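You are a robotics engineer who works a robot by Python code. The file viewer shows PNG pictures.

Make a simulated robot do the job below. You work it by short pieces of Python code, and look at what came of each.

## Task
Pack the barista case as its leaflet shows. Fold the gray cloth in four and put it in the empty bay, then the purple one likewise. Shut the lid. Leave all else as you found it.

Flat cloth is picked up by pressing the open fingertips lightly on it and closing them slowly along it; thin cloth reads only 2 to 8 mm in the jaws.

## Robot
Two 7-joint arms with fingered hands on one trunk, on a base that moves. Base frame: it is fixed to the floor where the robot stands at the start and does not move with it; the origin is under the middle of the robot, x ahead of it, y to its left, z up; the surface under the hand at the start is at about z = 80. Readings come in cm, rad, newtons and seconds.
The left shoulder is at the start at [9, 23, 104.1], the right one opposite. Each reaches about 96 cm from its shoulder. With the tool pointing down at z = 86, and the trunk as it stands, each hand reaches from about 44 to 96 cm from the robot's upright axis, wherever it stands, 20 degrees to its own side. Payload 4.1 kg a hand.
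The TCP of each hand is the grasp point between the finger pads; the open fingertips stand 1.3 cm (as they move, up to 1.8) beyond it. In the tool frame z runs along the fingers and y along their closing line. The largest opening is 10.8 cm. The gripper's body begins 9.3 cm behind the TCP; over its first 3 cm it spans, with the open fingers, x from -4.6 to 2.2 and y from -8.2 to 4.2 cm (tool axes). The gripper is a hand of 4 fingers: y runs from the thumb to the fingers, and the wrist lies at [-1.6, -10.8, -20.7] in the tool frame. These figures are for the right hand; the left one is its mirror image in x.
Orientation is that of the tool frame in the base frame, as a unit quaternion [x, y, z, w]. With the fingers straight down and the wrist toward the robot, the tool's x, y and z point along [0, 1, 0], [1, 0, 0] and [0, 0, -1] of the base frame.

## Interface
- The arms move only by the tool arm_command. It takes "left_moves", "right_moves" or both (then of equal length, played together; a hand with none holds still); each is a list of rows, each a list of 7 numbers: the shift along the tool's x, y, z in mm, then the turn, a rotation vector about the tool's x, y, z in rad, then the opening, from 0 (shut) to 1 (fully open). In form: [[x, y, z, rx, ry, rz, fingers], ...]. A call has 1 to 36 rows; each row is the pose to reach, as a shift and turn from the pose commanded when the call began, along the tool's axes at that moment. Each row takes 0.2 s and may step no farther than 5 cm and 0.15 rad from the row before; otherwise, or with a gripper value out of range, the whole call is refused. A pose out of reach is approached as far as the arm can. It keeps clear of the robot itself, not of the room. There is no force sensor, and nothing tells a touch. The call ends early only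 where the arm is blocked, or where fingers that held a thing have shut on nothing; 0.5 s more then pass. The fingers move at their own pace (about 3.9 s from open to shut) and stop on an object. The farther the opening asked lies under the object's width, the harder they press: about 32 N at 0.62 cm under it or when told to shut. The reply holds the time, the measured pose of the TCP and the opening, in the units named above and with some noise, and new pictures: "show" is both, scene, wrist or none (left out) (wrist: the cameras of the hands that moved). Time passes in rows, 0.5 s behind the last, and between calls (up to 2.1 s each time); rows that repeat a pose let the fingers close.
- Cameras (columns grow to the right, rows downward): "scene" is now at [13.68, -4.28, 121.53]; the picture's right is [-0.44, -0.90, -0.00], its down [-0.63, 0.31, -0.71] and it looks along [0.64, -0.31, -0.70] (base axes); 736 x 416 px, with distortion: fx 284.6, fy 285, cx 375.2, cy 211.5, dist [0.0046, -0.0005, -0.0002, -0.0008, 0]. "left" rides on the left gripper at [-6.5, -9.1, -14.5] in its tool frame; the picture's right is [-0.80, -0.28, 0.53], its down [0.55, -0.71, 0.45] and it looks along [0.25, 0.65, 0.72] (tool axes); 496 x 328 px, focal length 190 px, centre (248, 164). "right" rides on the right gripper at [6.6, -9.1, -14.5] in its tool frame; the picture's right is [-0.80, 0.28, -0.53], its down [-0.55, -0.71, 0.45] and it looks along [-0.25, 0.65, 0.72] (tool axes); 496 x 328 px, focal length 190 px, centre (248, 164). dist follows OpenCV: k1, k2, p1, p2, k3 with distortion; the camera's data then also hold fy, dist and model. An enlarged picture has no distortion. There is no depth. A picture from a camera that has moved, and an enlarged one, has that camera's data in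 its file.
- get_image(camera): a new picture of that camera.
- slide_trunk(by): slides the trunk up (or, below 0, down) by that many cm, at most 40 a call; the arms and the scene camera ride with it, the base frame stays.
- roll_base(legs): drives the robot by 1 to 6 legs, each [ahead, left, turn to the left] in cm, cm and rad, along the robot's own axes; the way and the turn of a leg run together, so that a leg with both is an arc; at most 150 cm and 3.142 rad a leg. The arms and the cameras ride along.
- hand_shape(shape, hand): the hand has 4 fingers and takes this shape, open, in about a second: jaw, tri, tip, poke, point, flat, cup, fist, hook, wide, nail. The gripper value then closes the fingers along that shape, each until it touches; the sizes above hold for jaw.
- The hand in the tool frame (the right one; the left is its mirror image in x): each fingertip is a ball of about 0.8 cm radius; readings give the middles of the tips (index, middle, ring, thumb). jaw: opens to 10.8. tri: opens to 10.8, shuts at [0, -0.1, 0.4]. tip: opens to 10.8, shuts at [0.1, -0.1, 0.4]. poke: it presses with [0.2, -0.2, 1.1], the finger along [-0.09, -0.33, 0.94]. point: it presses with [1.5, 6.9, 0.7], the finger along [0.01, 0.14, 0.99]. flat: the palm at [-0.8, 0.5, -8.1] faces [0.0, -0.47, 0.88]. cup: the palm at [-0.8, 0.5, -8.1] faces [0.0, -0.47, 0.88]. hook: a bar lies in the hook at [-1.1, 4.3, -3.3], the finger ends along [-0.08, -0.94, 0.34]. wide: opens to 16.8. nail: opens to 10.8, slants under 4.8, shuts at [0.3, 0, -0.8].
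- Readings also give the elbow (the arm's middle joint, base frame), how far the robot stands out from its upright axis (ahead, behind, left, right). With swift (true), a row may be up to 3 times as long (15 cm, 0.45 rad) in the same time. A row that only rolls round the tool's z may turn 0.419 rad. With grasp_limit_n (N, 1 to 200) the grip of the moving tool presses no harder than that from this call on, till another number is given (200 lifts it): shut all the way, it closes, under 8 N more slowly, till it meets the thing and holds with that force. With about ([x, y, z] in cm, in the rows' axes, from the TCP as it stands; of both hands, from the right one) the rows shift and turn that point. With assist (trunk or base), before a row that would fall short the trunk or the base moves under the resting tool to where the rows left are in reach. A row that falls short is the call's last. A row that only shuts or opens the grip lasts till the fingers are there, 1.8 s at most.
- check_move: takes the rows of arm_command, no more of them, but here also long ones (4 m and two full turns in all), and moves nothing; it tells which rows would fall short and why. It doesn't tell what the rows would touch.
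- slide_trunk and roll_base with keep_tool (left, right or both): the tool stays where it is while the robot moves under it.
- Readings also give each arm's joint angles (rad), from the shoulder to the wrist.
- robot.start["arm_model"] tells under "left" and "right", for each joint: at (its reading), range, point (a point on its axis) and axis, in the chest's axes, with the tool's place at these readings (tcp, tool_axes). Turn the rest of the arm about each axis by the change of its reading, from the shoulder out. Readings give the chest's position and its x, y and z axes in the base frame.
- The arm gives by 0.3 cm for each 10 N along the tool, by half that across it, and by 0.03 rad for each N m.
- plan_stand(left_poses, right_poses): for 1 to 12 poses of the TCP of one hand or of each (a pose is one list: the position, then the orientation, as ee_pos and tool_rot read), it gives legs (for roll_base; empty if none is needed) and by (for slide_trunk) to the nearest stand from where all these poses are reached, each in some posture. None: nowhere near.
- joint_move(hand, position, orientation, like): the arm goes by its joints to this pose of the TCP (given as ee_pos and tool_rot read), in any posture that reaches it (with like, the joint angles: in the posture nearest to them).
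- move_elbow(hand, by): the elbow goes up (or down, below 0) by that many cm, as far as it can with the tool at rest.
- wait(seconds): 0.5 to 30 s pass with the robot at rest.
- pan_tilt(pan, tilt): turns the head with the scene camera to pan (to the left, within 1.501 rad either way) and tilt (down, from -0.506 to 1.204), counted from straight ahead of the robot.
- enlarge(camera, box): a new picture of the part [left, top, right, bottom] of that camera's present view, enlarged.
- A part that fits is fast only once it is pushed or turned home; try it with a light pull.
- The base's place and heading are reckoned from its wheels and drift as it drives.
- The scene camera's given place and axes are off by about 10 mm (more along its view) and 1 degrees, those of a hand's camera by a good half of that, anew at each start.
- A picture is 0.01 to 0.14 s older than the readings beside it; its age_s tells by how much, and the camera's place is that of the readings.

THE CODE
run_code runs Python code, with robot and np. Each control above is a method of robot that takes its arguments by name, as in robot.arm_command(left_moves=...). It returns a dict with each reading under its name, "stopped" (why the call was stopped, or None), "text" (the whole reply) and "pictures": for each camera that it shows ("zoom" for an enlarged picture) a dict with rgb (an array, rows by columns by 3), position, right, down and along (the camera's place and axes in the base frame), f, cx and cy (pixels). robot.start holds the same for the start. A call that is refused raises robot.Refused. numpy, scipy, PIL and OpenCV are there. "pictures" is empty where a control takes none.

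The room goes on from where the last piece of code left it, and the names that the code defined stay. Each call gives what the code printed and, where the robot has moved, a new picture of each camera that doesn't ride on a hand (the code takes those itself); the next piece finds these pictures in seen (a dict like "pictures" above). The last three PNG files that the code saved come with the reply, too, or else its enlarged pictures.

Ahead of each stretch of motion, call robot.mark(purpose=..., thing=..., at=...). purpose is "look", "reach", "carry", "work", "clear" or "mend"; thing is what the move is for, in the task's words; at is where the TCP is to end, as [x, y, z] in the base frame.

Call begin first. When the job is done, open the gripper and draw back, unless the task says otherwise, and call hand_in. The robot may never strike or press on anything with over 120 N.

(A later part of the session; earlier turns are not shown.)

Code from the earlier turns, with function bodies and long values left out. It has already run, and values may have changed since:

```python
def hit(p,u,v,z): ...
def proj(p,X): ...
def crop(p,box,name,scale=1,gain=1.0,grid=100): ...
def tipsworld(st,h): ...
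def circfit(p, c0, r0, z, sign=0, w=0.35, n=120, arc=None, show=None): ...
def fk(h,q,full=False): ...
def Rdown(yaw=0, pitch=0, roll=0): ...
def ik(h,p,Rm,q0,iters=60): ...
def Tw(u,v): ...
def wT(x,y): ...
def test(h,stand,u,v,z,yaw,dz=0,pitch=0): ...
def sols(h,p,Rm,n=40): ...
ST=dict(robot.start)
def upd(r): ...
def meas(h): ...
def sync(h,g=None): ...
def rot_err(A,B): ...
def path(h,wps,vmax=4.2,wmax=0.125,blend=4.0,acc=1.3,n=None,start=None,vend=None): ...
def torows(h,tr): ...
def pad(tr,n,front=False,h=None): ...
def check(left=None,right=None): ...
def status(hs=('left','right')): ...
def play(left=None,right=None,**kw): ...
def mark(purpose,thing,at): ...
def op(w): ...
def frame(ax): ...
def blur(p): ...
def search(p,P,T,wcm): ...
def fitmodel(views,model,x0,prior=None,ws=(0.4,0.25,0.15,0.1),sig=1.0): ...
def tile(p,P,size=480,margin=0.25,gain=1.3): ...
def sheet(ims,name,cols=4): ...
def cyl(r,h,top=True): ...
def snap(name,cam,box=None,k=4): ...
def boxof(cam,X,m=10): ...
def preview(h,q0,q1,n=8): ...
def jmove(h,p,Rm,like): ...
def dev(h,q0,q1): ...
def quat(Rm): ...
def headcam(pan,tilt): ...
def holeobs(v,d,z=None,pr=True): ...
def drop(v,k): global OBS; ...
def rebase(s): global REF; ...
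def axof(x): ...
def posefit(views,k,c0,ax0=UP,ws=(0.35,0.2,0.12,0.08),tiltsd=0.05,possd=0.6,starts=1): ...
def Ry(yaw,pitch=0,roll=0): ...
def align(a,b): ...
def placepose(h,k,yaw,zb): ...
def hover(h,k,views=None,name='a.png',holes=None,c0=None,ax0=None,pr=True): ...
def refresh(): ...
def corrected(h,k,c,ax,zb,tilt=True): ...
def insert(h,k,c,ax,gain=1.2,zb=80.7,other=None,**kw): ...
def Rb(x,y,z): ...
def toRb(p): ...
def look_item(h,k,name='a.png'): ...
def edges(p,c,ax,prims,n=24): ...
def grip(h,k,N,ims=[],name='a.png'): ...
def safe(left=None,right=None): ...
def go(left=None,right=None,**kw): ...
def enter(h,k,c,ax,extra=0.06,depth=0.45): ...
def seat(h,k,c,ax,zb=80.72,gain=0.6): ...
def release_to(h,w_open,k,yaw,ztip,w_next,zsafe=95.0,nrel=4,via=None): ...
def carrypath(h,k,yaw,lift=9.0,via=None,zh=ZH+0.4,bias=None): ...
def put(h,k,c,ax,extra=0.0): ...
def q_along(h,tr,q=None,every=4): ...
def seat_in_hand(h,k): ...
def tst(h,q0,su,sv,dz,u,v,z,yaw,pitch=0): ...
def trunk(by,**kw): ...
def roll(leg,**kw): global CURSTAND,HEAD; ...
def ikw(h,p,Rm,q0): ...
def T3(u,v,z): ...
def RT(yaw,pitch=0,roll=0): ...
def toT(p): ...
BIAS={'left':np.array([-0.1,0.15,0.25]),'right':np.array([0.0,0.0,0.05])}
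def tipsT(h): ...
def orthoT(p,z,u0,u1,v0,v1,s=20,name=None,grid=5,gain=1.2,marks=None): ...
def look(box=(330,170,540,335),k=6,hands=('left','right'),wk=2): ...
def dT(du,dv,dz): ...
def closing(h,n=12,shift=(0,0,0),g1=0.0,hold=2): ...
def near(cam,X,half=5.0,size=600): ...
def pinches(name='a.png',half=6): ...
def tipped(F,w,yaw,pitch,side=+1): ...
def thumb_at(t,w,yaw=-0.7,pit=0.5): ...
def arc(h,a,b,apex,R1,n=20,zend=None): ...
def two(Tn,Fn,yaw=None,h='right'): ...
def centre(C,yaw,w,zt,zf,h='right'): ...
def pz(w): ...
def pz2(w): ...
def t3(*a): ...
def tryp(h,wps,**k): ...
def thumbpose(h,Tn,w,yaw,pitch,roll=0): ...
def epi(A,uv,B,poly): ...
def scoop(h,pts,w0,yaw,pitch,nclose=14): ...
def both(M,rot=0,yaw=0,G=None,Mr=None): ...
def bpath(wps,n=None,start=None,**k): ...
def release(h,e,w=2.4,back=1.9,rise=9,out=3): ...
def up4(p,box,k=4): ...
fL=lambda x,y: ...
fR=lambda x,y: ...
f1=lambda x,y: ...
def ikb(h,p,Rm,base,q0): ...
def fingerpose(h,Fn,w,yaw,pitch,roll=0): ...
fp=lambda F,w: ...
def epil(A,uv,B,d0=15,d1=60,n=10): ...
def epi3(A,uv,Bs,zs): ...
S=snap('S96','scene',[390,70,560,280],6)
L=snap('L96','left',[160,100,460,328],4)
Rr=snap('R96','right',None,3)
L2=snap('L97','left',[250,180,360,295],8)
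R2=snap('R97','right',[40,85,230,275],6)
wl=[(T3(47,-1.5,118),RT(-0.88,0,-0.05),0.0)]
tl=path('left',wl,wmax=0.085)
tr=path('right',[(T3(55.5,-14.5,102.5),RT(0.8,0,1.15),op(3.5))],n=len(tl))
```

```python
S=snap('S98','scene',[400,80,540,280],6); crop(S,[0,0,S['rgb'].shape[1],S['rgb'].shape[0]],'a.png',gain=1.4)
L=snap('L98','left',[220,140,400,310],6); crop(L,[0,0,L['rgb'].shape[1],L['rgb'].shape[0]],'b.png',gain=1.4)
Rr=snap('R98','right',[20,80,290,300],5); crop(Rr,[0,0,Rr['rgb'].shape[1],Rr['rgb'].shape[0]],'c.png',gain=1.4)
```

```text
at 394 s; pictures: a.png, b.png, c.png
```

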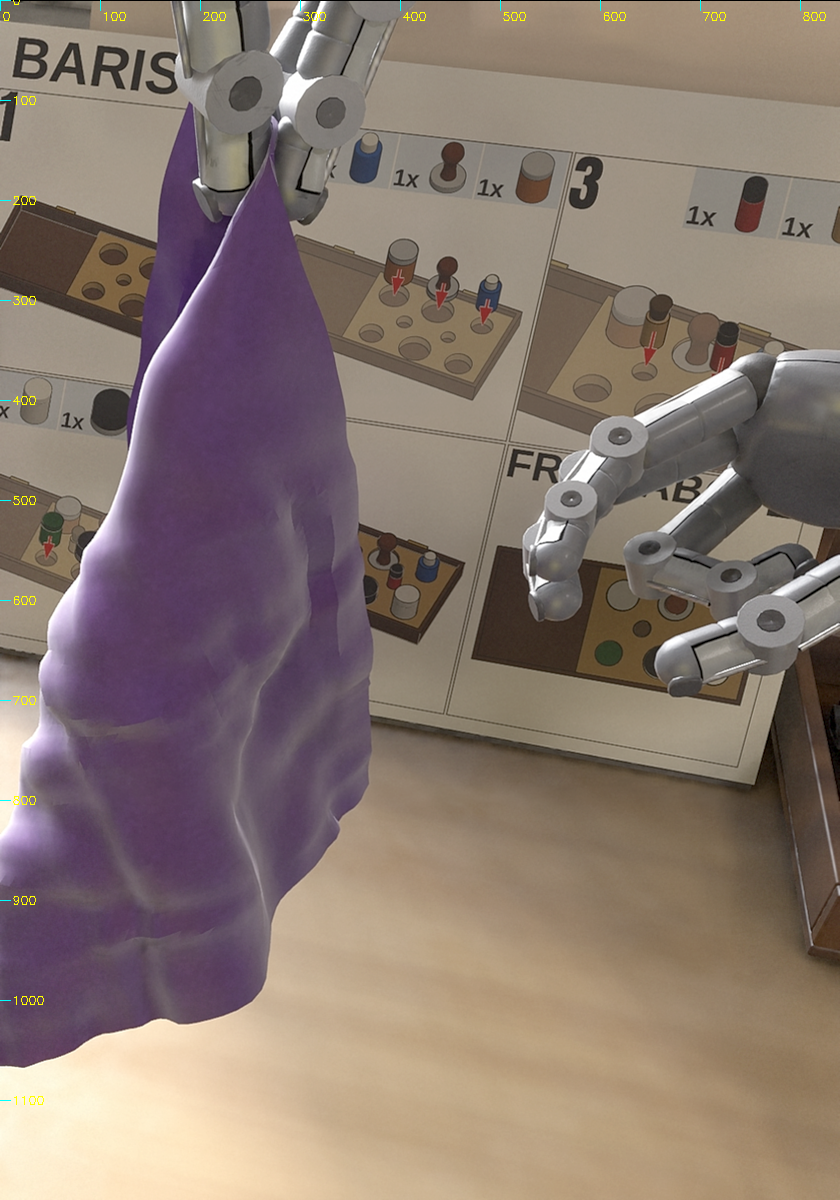

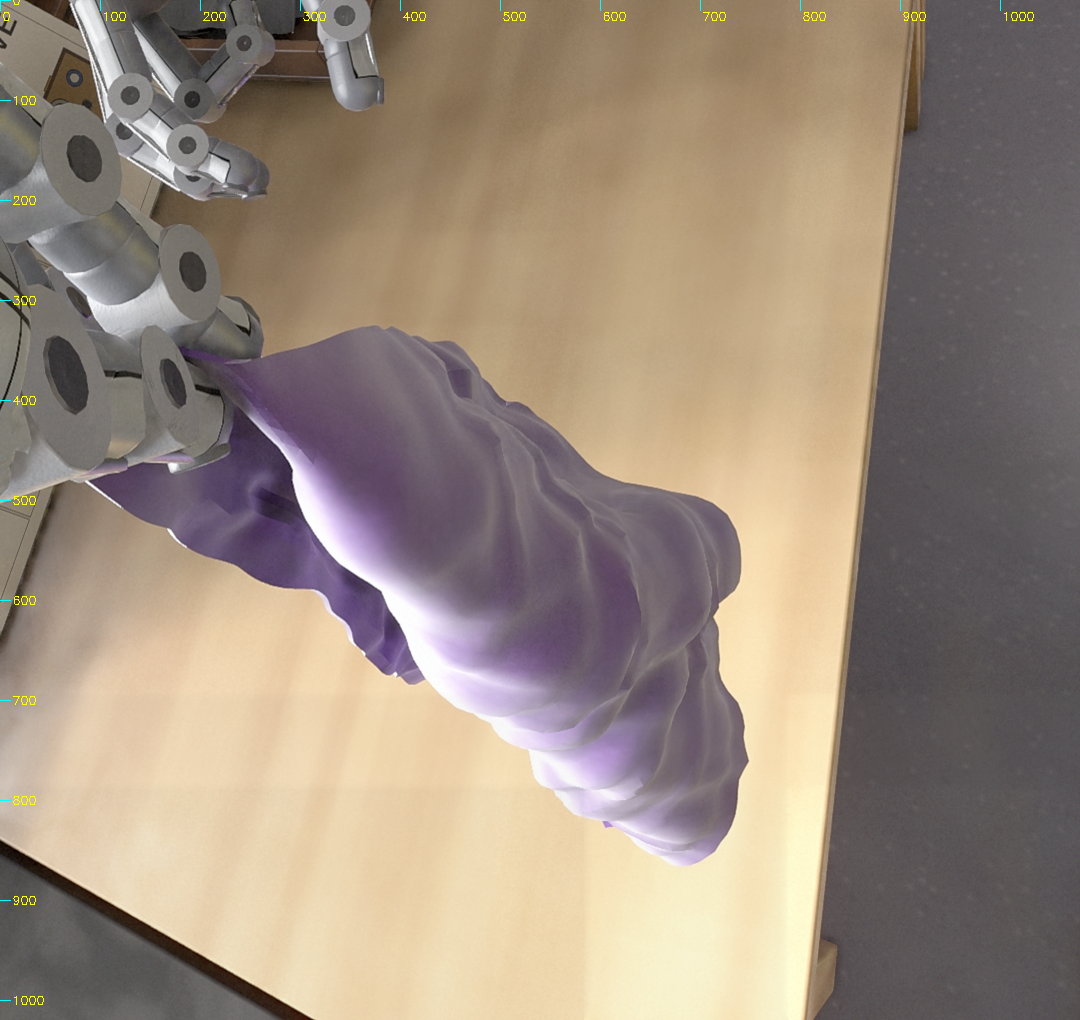

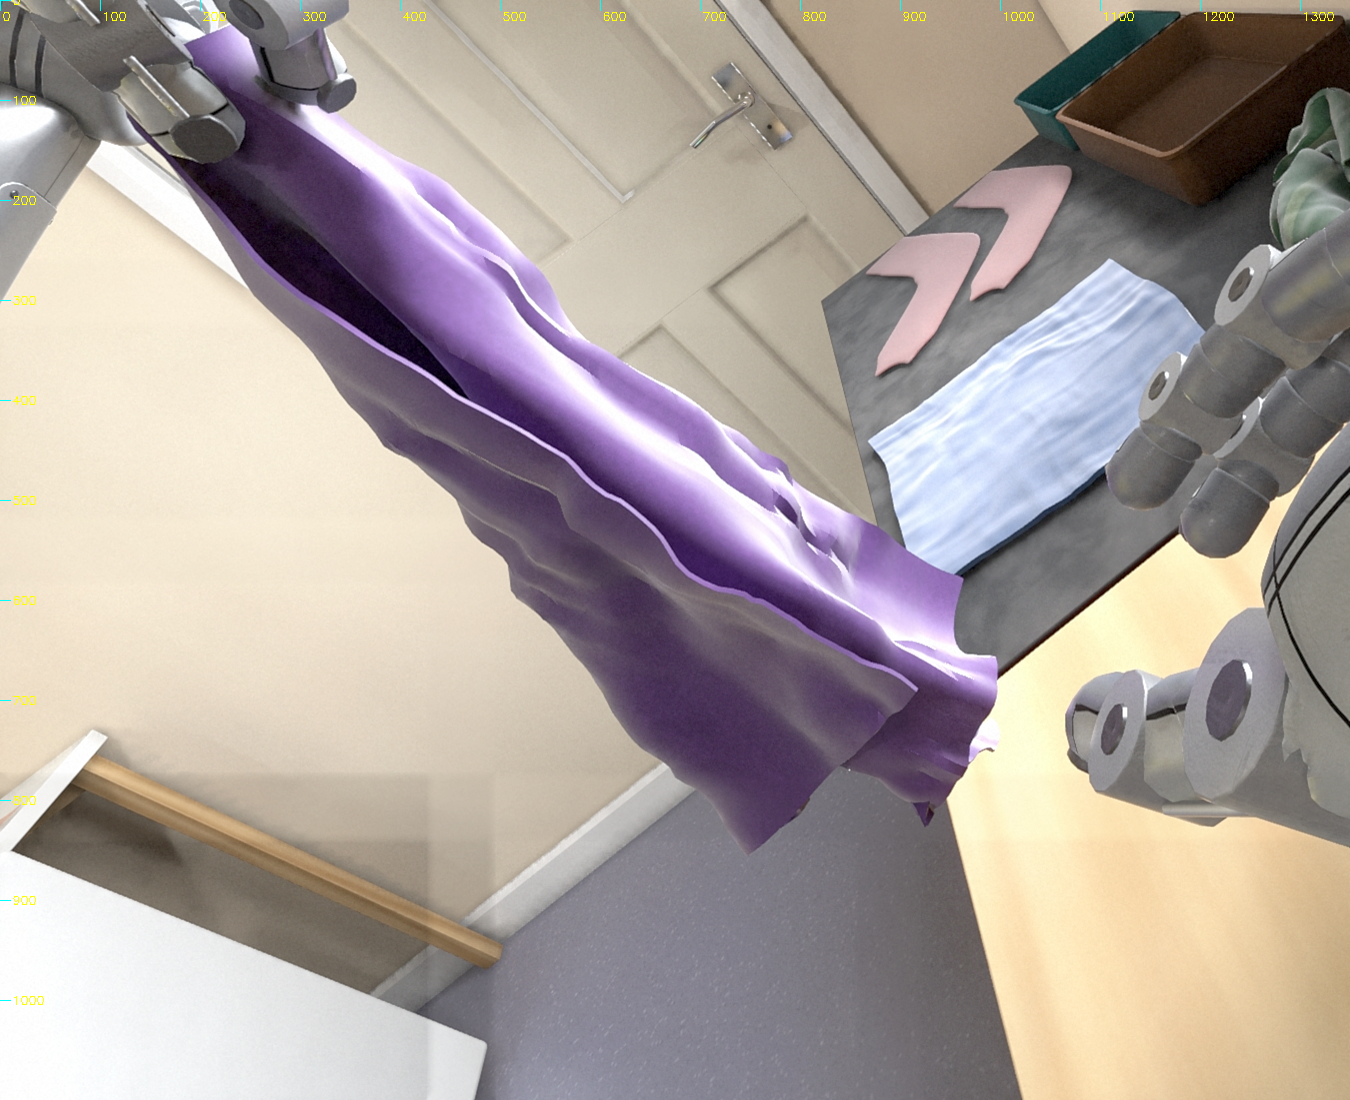

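```python
print(toT(Rr['position']).round(1))
print('P',t3((S,370,778),(Rr,917,688)))
epi3(Rr,(917,688),[S,L],np.arange(95,102,1))
polyS=[(272,165),(300,260),(330,350),(348,430),(360,510),(368,600),(372,660),(371,720),(370,778)]
for uv in [(917,688),(880,662),(830,640),(780,610),(735,590),(690,572),(640,515),(565,458),(470,400)]: print(uv,epi(Rr,uv,S,polyS))
polyS2=[(370,778),(362,800),(338,822),(325,848),(272,905),(266,960),(255,1000),(200,1022),(160,1018),(90,1045),(20,1068)]
for uv in [(895,710),(870,740),(843,765),(810,800),(780,828),(750,853)]: print(uv,epi(Rr,uv,S,polyS2))
```

```text
[ 56.3 -28.3 113.9]
P (array([48.7 , -7.68, 99.28]), [0.02, 0.02])
    [46.5 -1.7 95. ] [[145.0, 888.0], [530.0, 601.0]]
    [47.  -3.1 96. ] [[196.0, 864.0], [514.0, 545.0]]
    [47.5 -4.5 97. ] [[248.0, 838.0], [498.0, 490.0]]
    [48.  -5.9 98. ] [[301.0, 813.0], [483.0, 434.0]]
    [48.5 -7.3 99. ] [[356.0, 786.0], [467.0, 379.0]]
    [ 49.1  -8.7 100. ] [[412.0, 759.0], [452.0, 324.0]]
    [ 49.6 -10.1 101. ] [[469.0, 732.0], [437.0, 270.0]]
(917, 688) (0.02, array([48.7 , -7.68, 99.28]))
(880, 662) (0.01, array([ 48.48,  -7.46, 100.45]))
(830, 640) (0.01, array([ 48.01,  -7.24, 101.76]))
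(780, 610) (0.01, array([ 47.69,  -6.99, 103.16]))
(735, 590) (0.01, array([ 47.31,  -6.81, 104.25]))
(690, 572) (0.0, array([ 46.88,  -6.61, 105.24]))
(640, 515) (0.01, array([ 47.  ,  -6.16, 106.93]))
(565, 458) (0.01, array([ 46.71,  -5.65, 108.86]))
(470, 400) (0.01, array([ 46.15,  -5.07, 110.94]))
(895, 710) (0.0, array([47.78, -7.44, 98.98]))
(870, 740) (0.0, array([46.4 , -6.73, 98.2 ]))
(843, 765) (0.0, array([44.93, -5.78, 97.42]))
(810, 800) (0.0, array([40.64, -0.67, 93.38]))
(780, 828) (0.0, array([42.26, -5.59, 96.93]))
(750, 853) (0.0, array([41.1 , -5.49, 96.84]))
at 394 s; pictures: none, as the robot has not moved
```

```python
RR=RT(1.03,0.0,1.22); zr=RR[:,2]
pP=T3(47.4,-7.05,100.85)-BIAS['right']
print(BIAS)
tr=path('right',[(pP-zr*5.0,RR,op(2.8),2.0),(pP,RR,op(2.8),1.2)],blend=2.0)
print(len(tr)); q_along('right',tr)
mark('reach','purple cloth',pP)
go(right=tr)
print(tipsT('right'))
X=T3(47.1,-6.9,100.7)
sheet([near(c,X,7,660) for c in ('scene','left','right')],'c.png',3)
```

```text
{'left': array([-0.1 ,  0.15,  0.25]), 'right': array([0.  , 0.  , 0.05])}
10
    [ 61.  -6. 103.] [ 1.    0.64 -0.45  1.39  2.18 -1.45  0.3 ] 0.0 [ 41. -40. -12.]
    [ 57.  -3. 101.] [ 0.95  0.62 -0.48  1.5   2.19 -1.4   0.33] 0.0 [ 40. -39. -14.]
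    [ 56.  -2. 101.] [ 0.93  0.62 -0.49  1.57  2.17 -1.36  0.36] 0.0 [ 40. -40. -15.]
right [ 46.18 -13.22 100.7 ] dp [ 0.1  -0.06 -0.1 ] dr [ 0.0039 -0.0001 -0.0029] w 2.81 q [ 0.93  0.63 -0.49  1.58  2.18 -1.35  0.36] elb [24.8, -48.9, 98.2]
[[ 47.94  -4.82 101.45]
 [ 48.55  -5.26  99.61]
 [ 46.25  -8.82 100.49]]
at 398 s; pictures: scene, c.png
```

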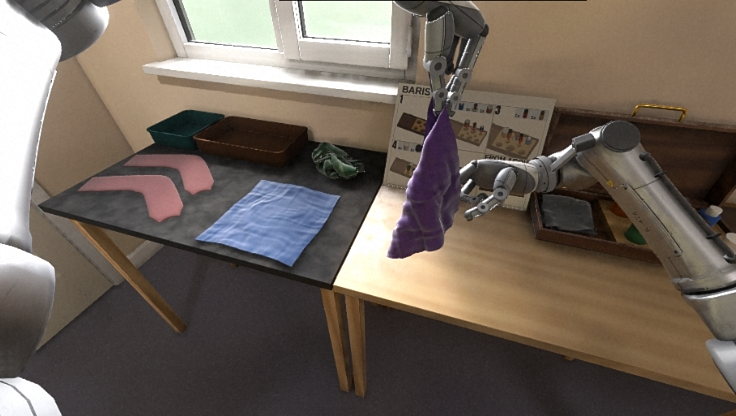

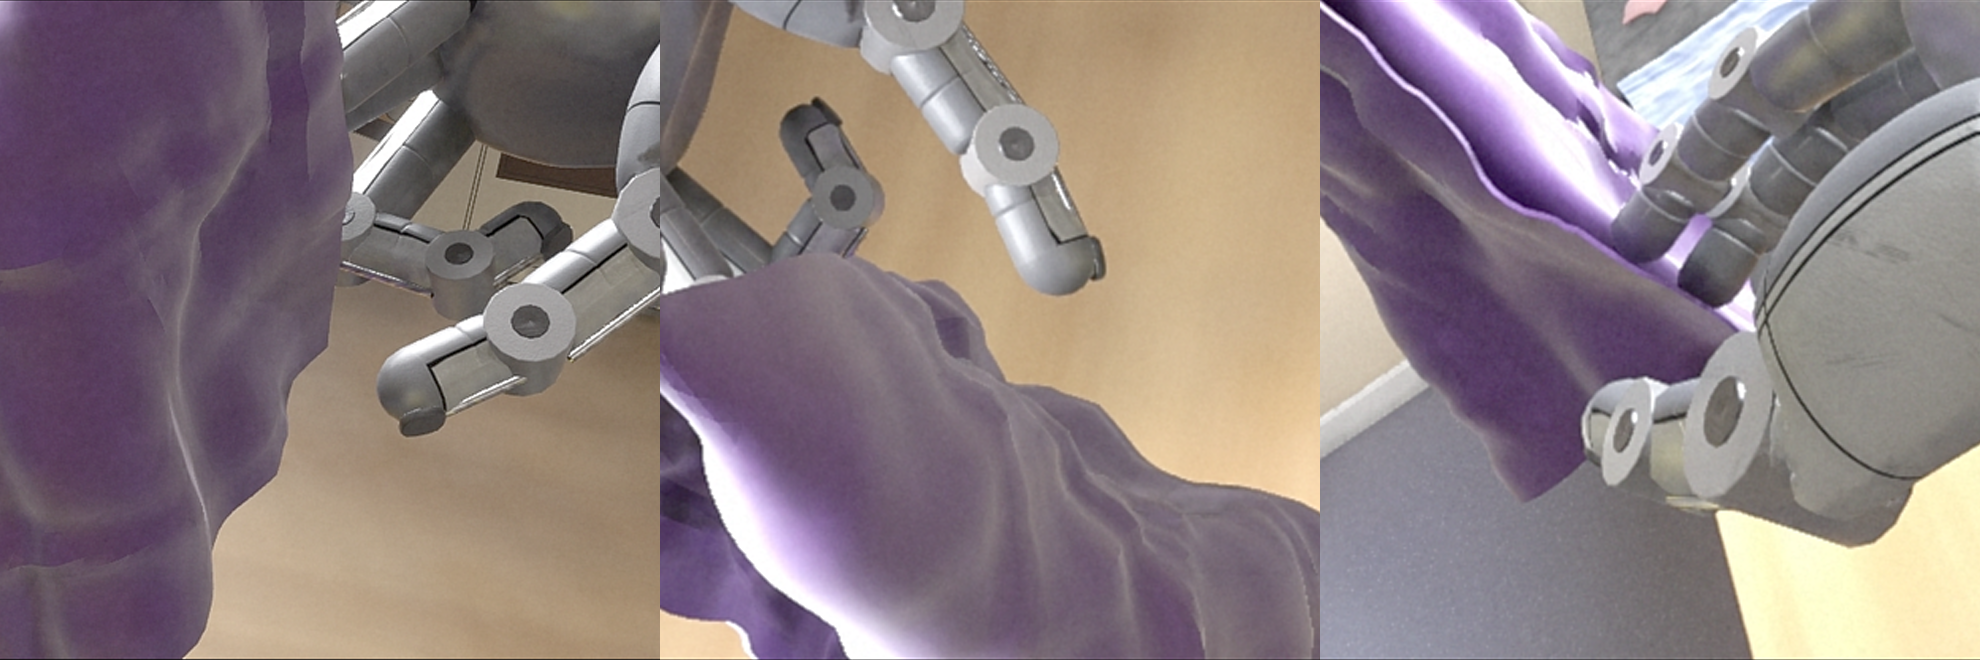

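```python
S=snap('S99','scene',[430,160,510,250],10); crop(S,[0,0,S['rgb'].shape[1],S['rgb'].shape[0]],'a.png',gain=1.4)
Rr=snap('R99','right',[190,130,300,250],8); crop(Rr,[0,0,Rr['rgb'].shape[1],Rr['rgb'].shape[0]],'c.png',gain=1.4)
print(proj(S,T3(48.7,-7.68,99.28)),proj(Rr,T3(48.7,-7.68,99.28)),proj(Rr,T3(47.69,-6.99,103.16)))
for x in tipsworld(ST,'right'): print(proj(S,x).round(),proj(Rr,x).round())
```

```text
[319.31962368 494.69074338] [662.83834324 595.08964275] [389.20728291 397.4894796 ]
[177. 397.] [468. 377.]
[187. 461.] [592. 462.]
[535. 360.] [1086.  564.]
[393. 543.] [446. 719.]
at 398 s; pictures: a.png, c.png
```

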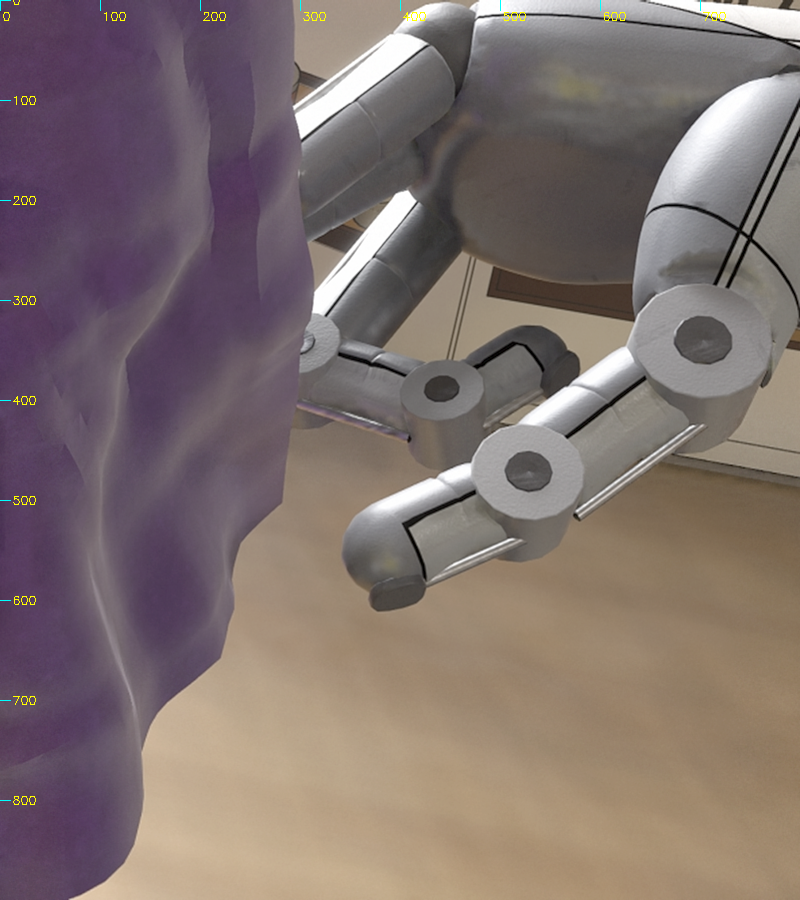

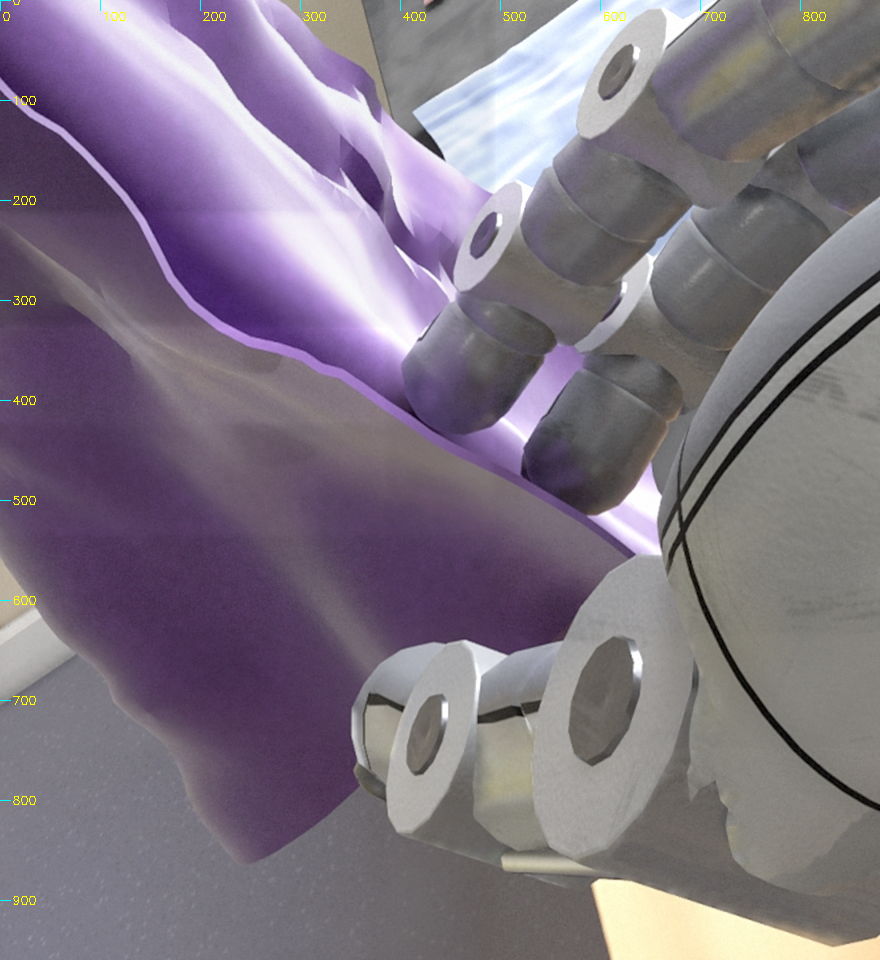

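```python
polyS=[(293,0),(294,110),(300,200),(312,270),(305,340),(297,410),(283,500)]
pm,Rm=meas('right')
for uv in [(635,555),(560,508),(480,462),(400,412),(330,372),(240,338),(175,275)]:
    e,X=epi(Rr,uv,S,polyS); print(uv,e,X,(Rm.T@(T3(*X)-pm)).round(2))
for z in (98.8,99.1,99.4): 
    X=hit(S,283,500,z); print(toT(X).round(2),proj(Rr,X).round(),(Rm.T@(X-pm)).round(2))
```

```text
(635, 555) 0.01 [48.6  -7.05 99.45] [-1.49  0.6  -0.43]
(560, 508) 0.01 [ 48.29  -6.96 100.61] [-0.29  0.52 -0.53]
(480, 462) 0.01 [ 47.92  -6.86 101.7 ] [ 0.86  0.42 -0.56]
(400, 412) 0.01 [ 47.59  -6.74 102.78] [ 1.99  0.35 -0.6 ]
(330, 372) 0.01 [ 47.29  -6.65 103.66] [ 2.92  0.28 -0.62]
(240, 338) 0.0 [ 46.77  -6.53 104.57] [ 3.95  0.11 -0.45]
(175, 275) 0.0 [ 46.69  -6.39 105.55] [ 4.92  0.19 -0.66]
[48.95 -7.11 98.8 ] [688. 575.] [-2.21  0.73 -0.52]
[48.58 -7.08 99.1 ] [649. 576.] [-1.82  0.56 -0.31]
[48.21 -7.05 99.4 ] [610. 576.] [-1.42  0.4  -0.09]
at 398 s; pictures: none, as the robot has not moved
```

```python
d=RR[:,2]*0.55+RR[:,1]*0.4
tr=[(pP+d*min(1,s*2.2),RR,op(2.8*(1-s))) for s in np.linspace(0,1,8)[1:]]; tr+=[tr[-1]]
mark('reach','purple cloth',tr[-1][0])
go(right=tr)
print(tipsT('right'),tipsT('left'))
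X=meas('right')[0]
sheet([near(c,X,6,660) for c in ('scene','left','right')],'c.png',3)
S=snap('S100','scene',[380,80,540,280],6); crop(S,[0,0,S['rgb'].shape[1],S['rgb'].shape[0]],'a.png',gain=1.4)
```

```text
right [ 45.97 -12.58 100.47] dp [ 0.05 -0.05 -0.14] dr [ 0.0039 -0.0001 -0.0029] w 0.2 q [ 0.92  0.62 -0.5   1.59  2.17 -1.34  0.36] elb [24.8, -48.7, 97.9]
[[ 47.05  -5.43 101.21]
 [ 47.51  -6.06  99.57]
 [ 46.72  -6.7  100.66]] [[ 45.77  -2.33 118.02]
 [ 47.71  -0.62 117.82]
 [ 46.27  -1.1  117.96]]
at 403 s; pictures: scene, c.png, a.png
```

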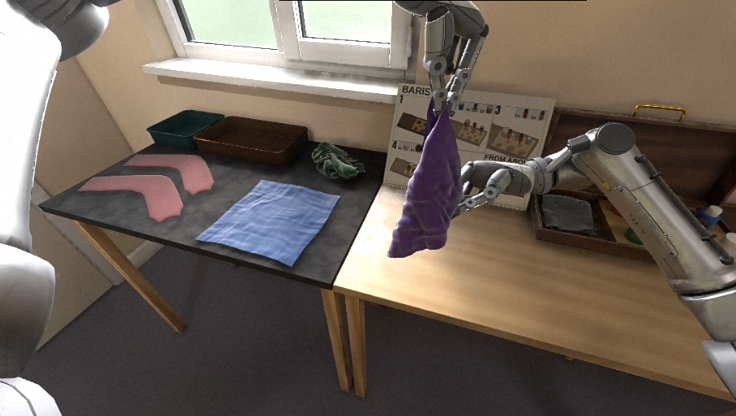

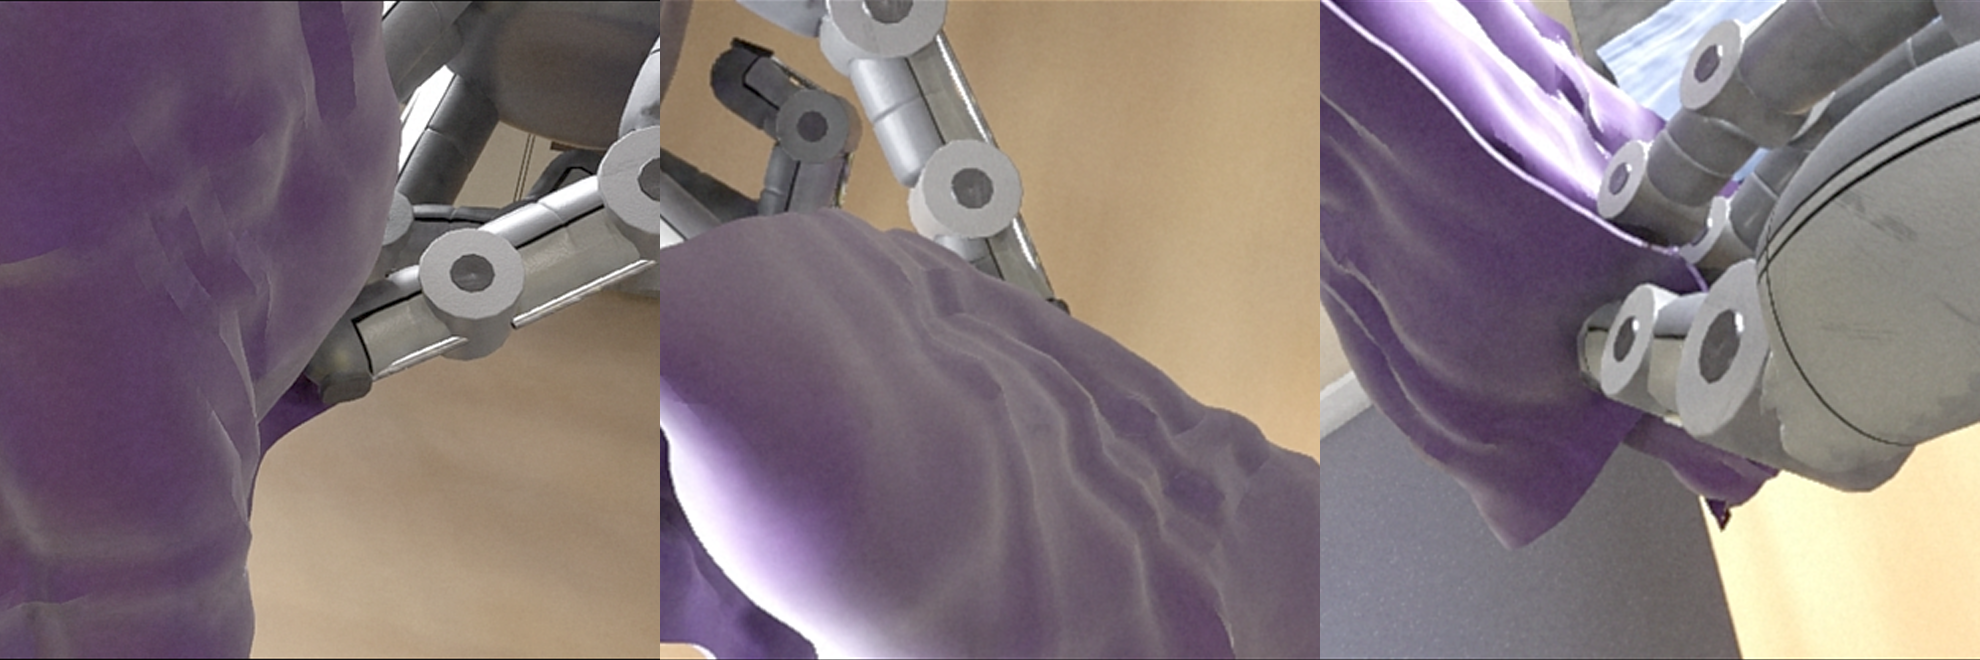

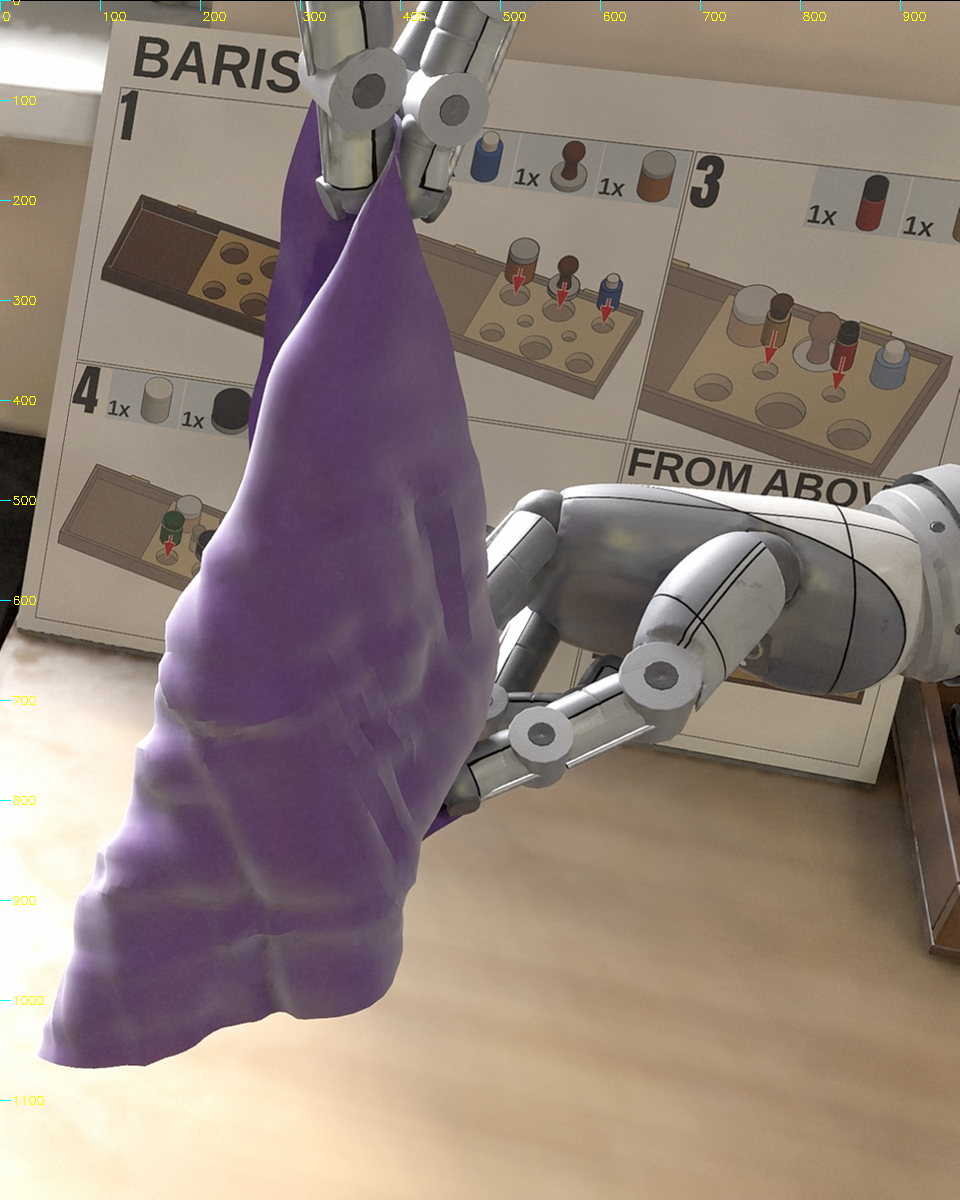

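```python
def hold(M,yaw,pitch=0.0,d=19.0,roll=0.0):
    ax=np.array([-np.sin(yaw),np.cos(yaw),0])
    return {'left':(T3(*(np.array(M)+ax*d/2))-BIAS['left'],RT(yaw,pitch,-roll),0.0),'right':(T3(*(np.array(M)-ax*d/2))-BIAS['right'],RT(yaw,pitch,roll),0.0)}
def hpath(wps,n=None,start=None,**k):
    B=[hold(*w[0]) for w in wps]
    f=lambda h,n: path(h,[b[h]+tuple(w[1:]) for b,w in zip(B,wps)],n=n,start=start and start[h],**k)
    n=max(n or 0,len(f('left',None)),len(f('right',None)))
    return f('left',n),f('right',n)
for vv in (-18,-8):
    wps=[(((48,-5,110),0.3),),(((48,vv,108),0.9),),(((48,vv-3,106),1.57),),(((48,vv+14,96),1.57),),(((48,vv,82.5),1.57,0.25),)]
    tl,tr=hpath(wps); print(vv,len(tl))
    q_along('left',tl,every=5); q_along('right',tr,every=8)
    try: safe(tl,tr); print('ok')
    except Exception as ex: print(str(ex)[:600])
```

```text
-18 34
    [ 55.   5. 115.] [ 2.02  1.1  -1.5   1.81 -1.4   1.07 -2.42] 0.0 [34. 44. 23.]
    [ 54.   8. 111.] [ 2.16  1.02 -1.66  1.93 -1.6   1.29 -1.68] 0.0 [34. 40. 26.]
    [ 51.  -2. 108.] [ 2.25  0.59 -1.71  1.72 -1.43  1.59 -1.  ] 0.0 [38. 24. 28.]
    [ 48. -12. 107.] [ 2.27  0.2  -1.77  1.26 -1.09  1.81 -0.58] 0.0 [38.  9. 24.]
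    [ 47.  -8. 101.] [ 2.15  0.25 -1.83  1.39 -1.03  1.77 -0.26] 0.0 [41. 13. 21.]
    [47. -7. 89.] [ 1.99  0.07 -1.95  1.31 -1.12  1.73 -0.2 ] 0.0 [43.  8. 13.]
    [ 47. -13.  82.] [ 1.88 -0.26 -2.06  0.85 -1.11  1.86 -0.33] 0.0 [39. -1.  4.]
    [ 58.  -6. 106.] [ 1.17  0.93 -0.7   2.02  1.62 -1.27  0.88] 0.0 [ 39. -46.  -2.]
    [ 62. -16. 109.] [ 1.29  1.1  -0.8   2.06  1.43 -1.32  0.55] 0.0 [ 37. -50.   4.]
    [ 66. -13. 104.] [ 1.3   0.86 -0.75  1.59  1.87 -1.45 -0.57] 0.0 [ 42. -43.   1.]
    [ 66. -11.  84.] [ 0.94  0.77 -0.76  1.56  1.81 -1.15 -0.85] 0.0 [ 38. -44. -12.]
    [ 66. -13.  82.] [ 0.9   0.78 -0.74  1.52  1.85 -1.16 -0.94] 0.0 [ 37. -45. -13.]
left hand would fall short: row 31, 32, 33, 34 (row 31: the arm would meet the other arm; short by 2.1 cm and 0.035 rad; no clear posture reaches the last pose from here; it does with the base -7.1 cm ahead and -7.1 to the left; it does with the tool turned by [-0.209, -0.157, -0.052] rad about the base axes; with assist the robot looks for a place from which the rows are in reach)
left fingertips at the last pose, as now bent (base frame): [[36.8, -22.7, 82.2], [34.3, -22.5, 82.2], [32.6, -24.7, 89.3], [35.6, -23.2, 82.0]]
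right fingertips at the last pose, as now bent (base frame): [[53.9, -
-8 34
    [ 55.   5. 115.] [ 2.02  1.1  -1.5   1.81 -1.4   1.07 -2.42] 0.0 [34. 44. 23.]
    [ 54.   8. 111.] [ 2.16  1.02 -1.66  1.93 -1.6   1.29 -1.68] 0.0 [34. 40. 26.]
    [ 51.   5. 108.] [ 2.23  0.76 -1.74  1.86 -1.47  1.57 -1.02] 0.0 [37. 30. 28.]
    [ 48.  -2. 107.] [ 2.25  0.45 -1.8   1.58 -1.15  1.75 -0.52] 0.0 [39. 19. 27.]
    [ 47.   2. 101.] [ 2.15  0.49 -1.89  1.67 -1.1   1.69 -0.24] 0.0 [41. 21. 24.]
    [47.  3. 89.] [ 1.98  0.3  -2.    1.6  -1.21  1.64 -0.14] 0.0 [44. 16. 16.]
    [47. -3. 82.] [ 1.89 -0.   -2.05  1.27 -1.18  1.74 -0.18] 0.0 [43.  7.  8.]
    [ 58.  -6. 106.] [ 1.17  0.93 -0.7   2.02  1.62 -1.27  0.88] 0.0 [ 39. -46.  -2.]
    [ 62.  -9. 109.] [ 1.36  0.96 -0.86  2.04  1.35 -1.36  0.67] 0.0 [ 40. -45.   4.]
    [ 66.  -3. 104.] [ 1.38  0.69 -0.82  1.56  1.78 -1.38 -0.44] 0.0 [ 45. -37.   1.]
    [66. -1. 84.] [ 1.02  0.62 -0.85  1.55  1.69 -1.07 -0.7 ] 0.0 [ 41. -38. -13.]
    [66. -3. 82.] [ 0.97  0.64 -0.83  1.53  1.72 -1.06 -0.78] 0.0 [ 40. -39. -14.]
ok
at 403 s; pictures: scene
```

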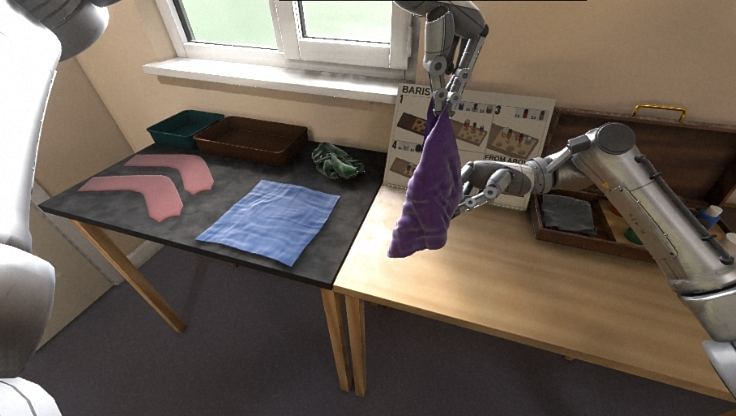

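```python
H=hold((48,-8,108.5),0.55,0.0,19.0)
wl=[(T3(45.5,-0.3,114.5),RT(-0.2,0,-0.15),0.0),H['left']]
wr=[(T3(50,-13.5,103),RT(0.8,0,0.65),0.0),H['right']]
n=max(len(path('left',wl,wmax=0.11)),len(path('right',wr,wmax=0.11)))
tl=path('left',wl,n=n); tr=path('right',wr,n=n)
print(n,[round(float(np.linalg.norm(a[0]+BIAS['left']-b[0])),1) for a,b in zip(tl,tr)])
mark('work','purple cloth',tr[-1][0])
go(left=tl,right=tr)
print(tipsT('left'),tipsT('right'))
```

```text
17 [18.3, 18.1, 17.8, 17.6, 17.5, 17.6, 17.9, 18.1, 17.9, 17.6, 17.5, 17.6, 17.8, 18.2, 18.6, 18.9, 19.0]
left [ 42.49  -5.48 108.59] dp [-0.29  0.18  0.34] dr [ 0.0055  0.0012 -0.0063] w 0.0 q [ 2.14  0.82 -1.62  1.91 -1.57  1.6  -1.14] elb [32.6, 23.5, 139.0]
right [ 50.44 -22.99 108.28] dp [ 0.02 -0.13 -0.17] dr [ 0.0017 -0.0011 -0.0019] w 0.03 q [ 1.29  0.96 -0.78  2.12  1.26 -1.48  0.82] elb [24.2, -55.2, 114.6]
[[ 43.74  -0.75 108.08]
 [ 42.24   1.28 108.2 ]
 [ 42.49  -0.23 108.26]] [[ 53.18 -14.94 107.92]
 [ 53.97 -16.88 108.02]
 [ 52.59 -16.28 108.03]]
at 407 s; pictures: scene
```

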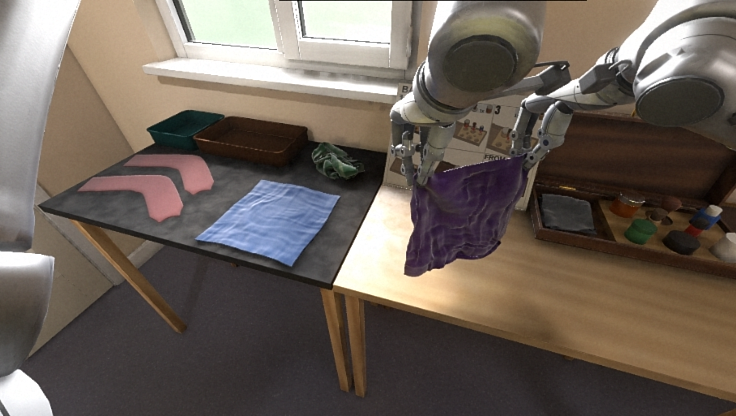

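```python
o=look((370,110,590,310),6)
```

```text
views 93
at 408 s; pictures: a.png, b.png
```

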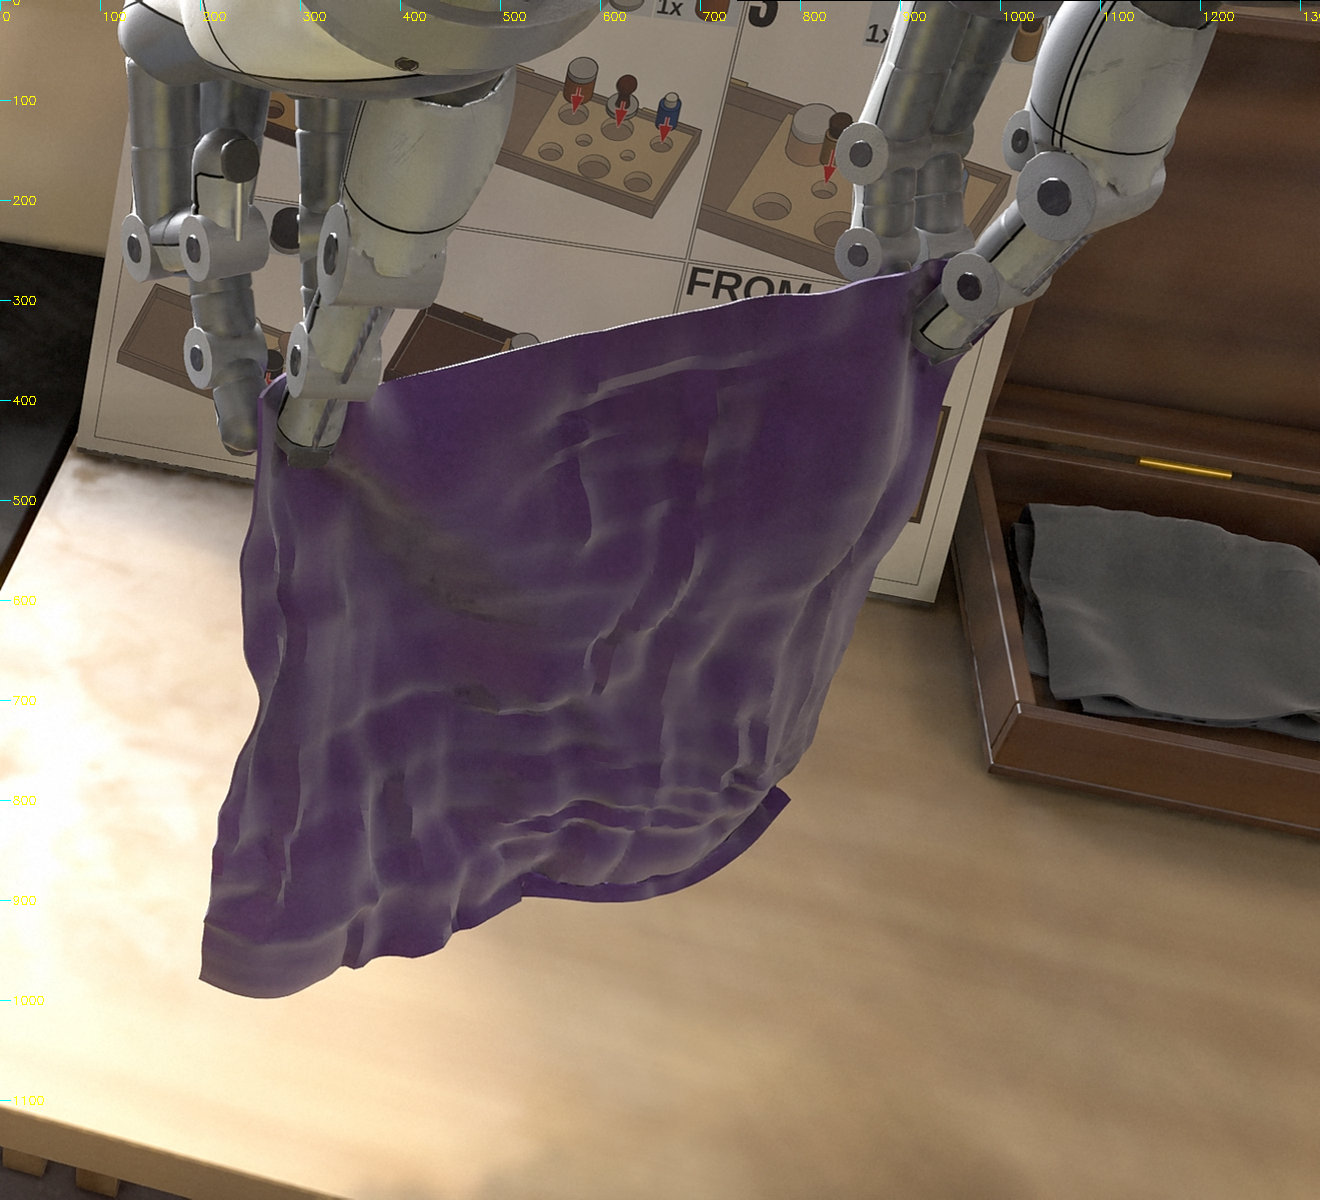

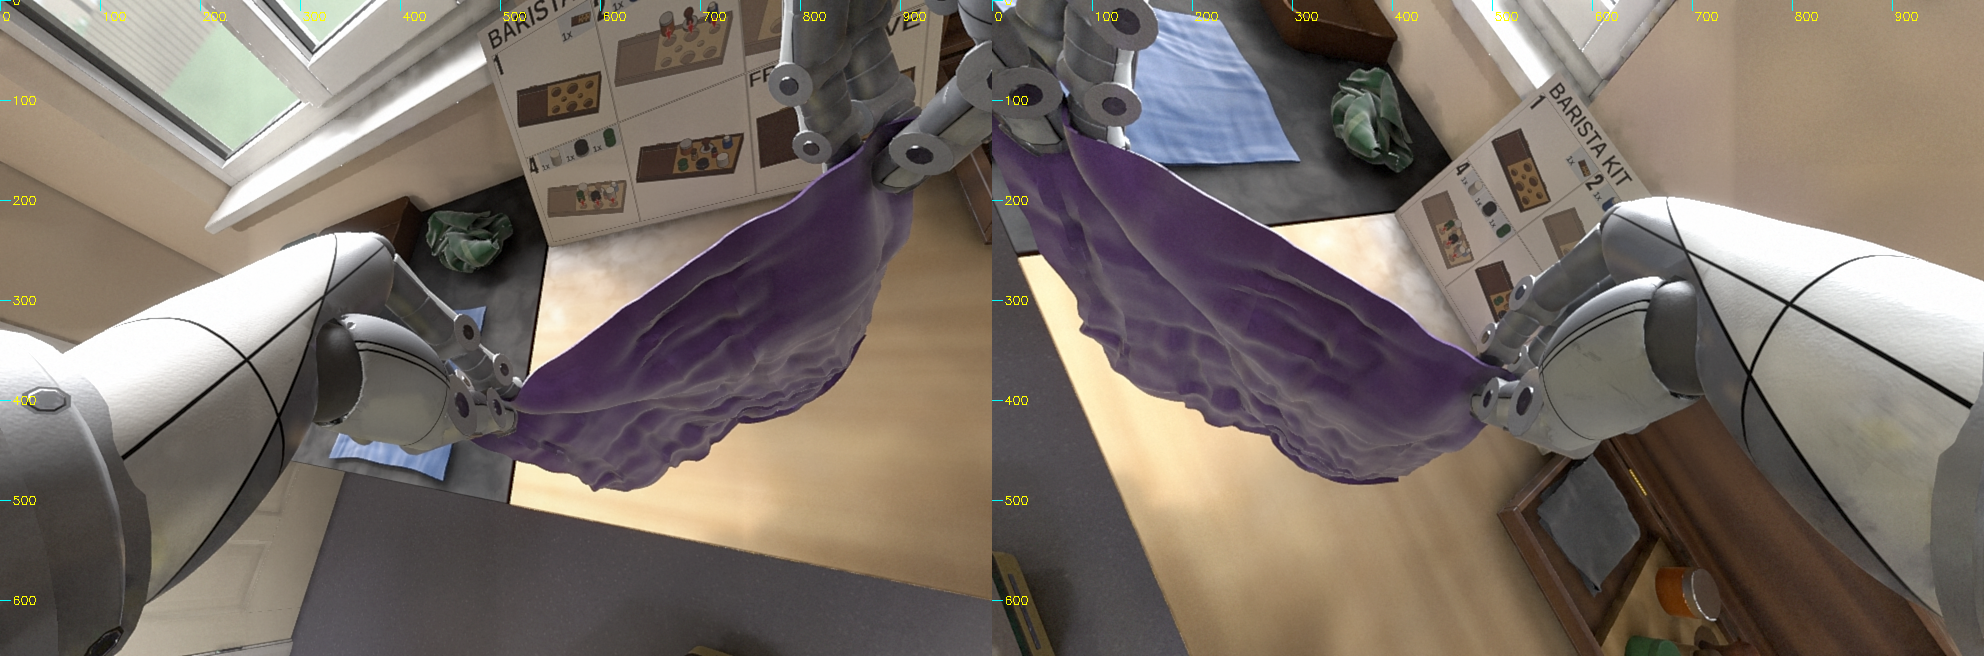

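```python
print('BR',t3((o['s'],790,798),(o['r'],406,481)),t3((o['s'],790,798),(o['l'],866,337)))
print('BL'); epi3(o['s'],(200,978),[o['l'],o['r']],np.arange(84,90,1))
print('lip'); epi3(o['s'],(521,900),[o['l'],o['r']],np.arange(84,90,1))
print('top L'); epi3(o['s'],(260,397),[o['l'],o['r']],np.arange(108,112,1))
print('top mid',epi(o['s'],(600,333),o['l'],[(520,388),(580,345),(650,292),(740,228),(800,190)]))
L2=snap('L101','left',[230,120,470,270],5); crop(L2,[0,0,L2['rgb'].shape[1],L2['rgb'].shape[0]],'b.png',gain=1.6)
S2=snap('S101','scene',[395,215,515,285],11); crop(S2,[0,0,S2['rgb'].shape[1],S2['rgb'].shape[0]],'a.png',gain=1.6)
```

```text
BR (array([ 55.48, -18.47,  86.61]), [0.02, 0.02]) (array([ 55.08, -18.33,  87.  ]), [0.01, 0.01])
BL
    [43.3  0.8 84. ] [[621.0, 475.0], [153.0, 362.0]]
    [42.5  0.7 85. ] [[619.0, 481.0], [140.0, 362.0]]
    [41.8  0.6 86. ] [[616.0, 489.0], [125.0, 361.0]]
    [41.   0.5 87. ] [[613.0, 496.0], [109.0, 361.0]]
    [40.3  0.5 88. ] [[610.0, 504.0], [92.0, 361.0]]
    [39.5  0.4 89. ] [[607.0, 513.0], [73.0, 360.0]]
lip
    [50.1 -9.7 84. ] [[742.0, 409.0], [297.0, 433.0]]
    [49.2 -9.5 85. ] [[740.0, 416.0], [288.0, 434.0]]
    [48.3 -9.4 86. ] [[738.0, 423.0], [278.0, 435.0]]
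    [47.4 -9.3 87. ] [[737.0, 430.0], [267.0, 436.0]]
    [46.5 -9.2 88. ] [[735.0, 439.0], [254.0, 438.0]]
    [45.6 -9.  89. ] [[733.0, 447.0], [241.0, 439.0]]
top L
    [ 43.6   1.1 108. ] [[482.0, 394.0], [80.0, 101.0]]
    [ 42.1   0.9 109. ] [[468.0, 417.0], [8.0, 73.0]]
    [ 40.6   0.7 110. ] [[452.0, 443.0], [-89.0, 36.0]]
    [ 39.1   0.5 111. ] [[432.0, 475.0], [-226.0, -16.0]]
top mid (0.01, array([ 47.27,  -7.03, 109.23]))
at 408 s; pictures: b.png, a.png
```

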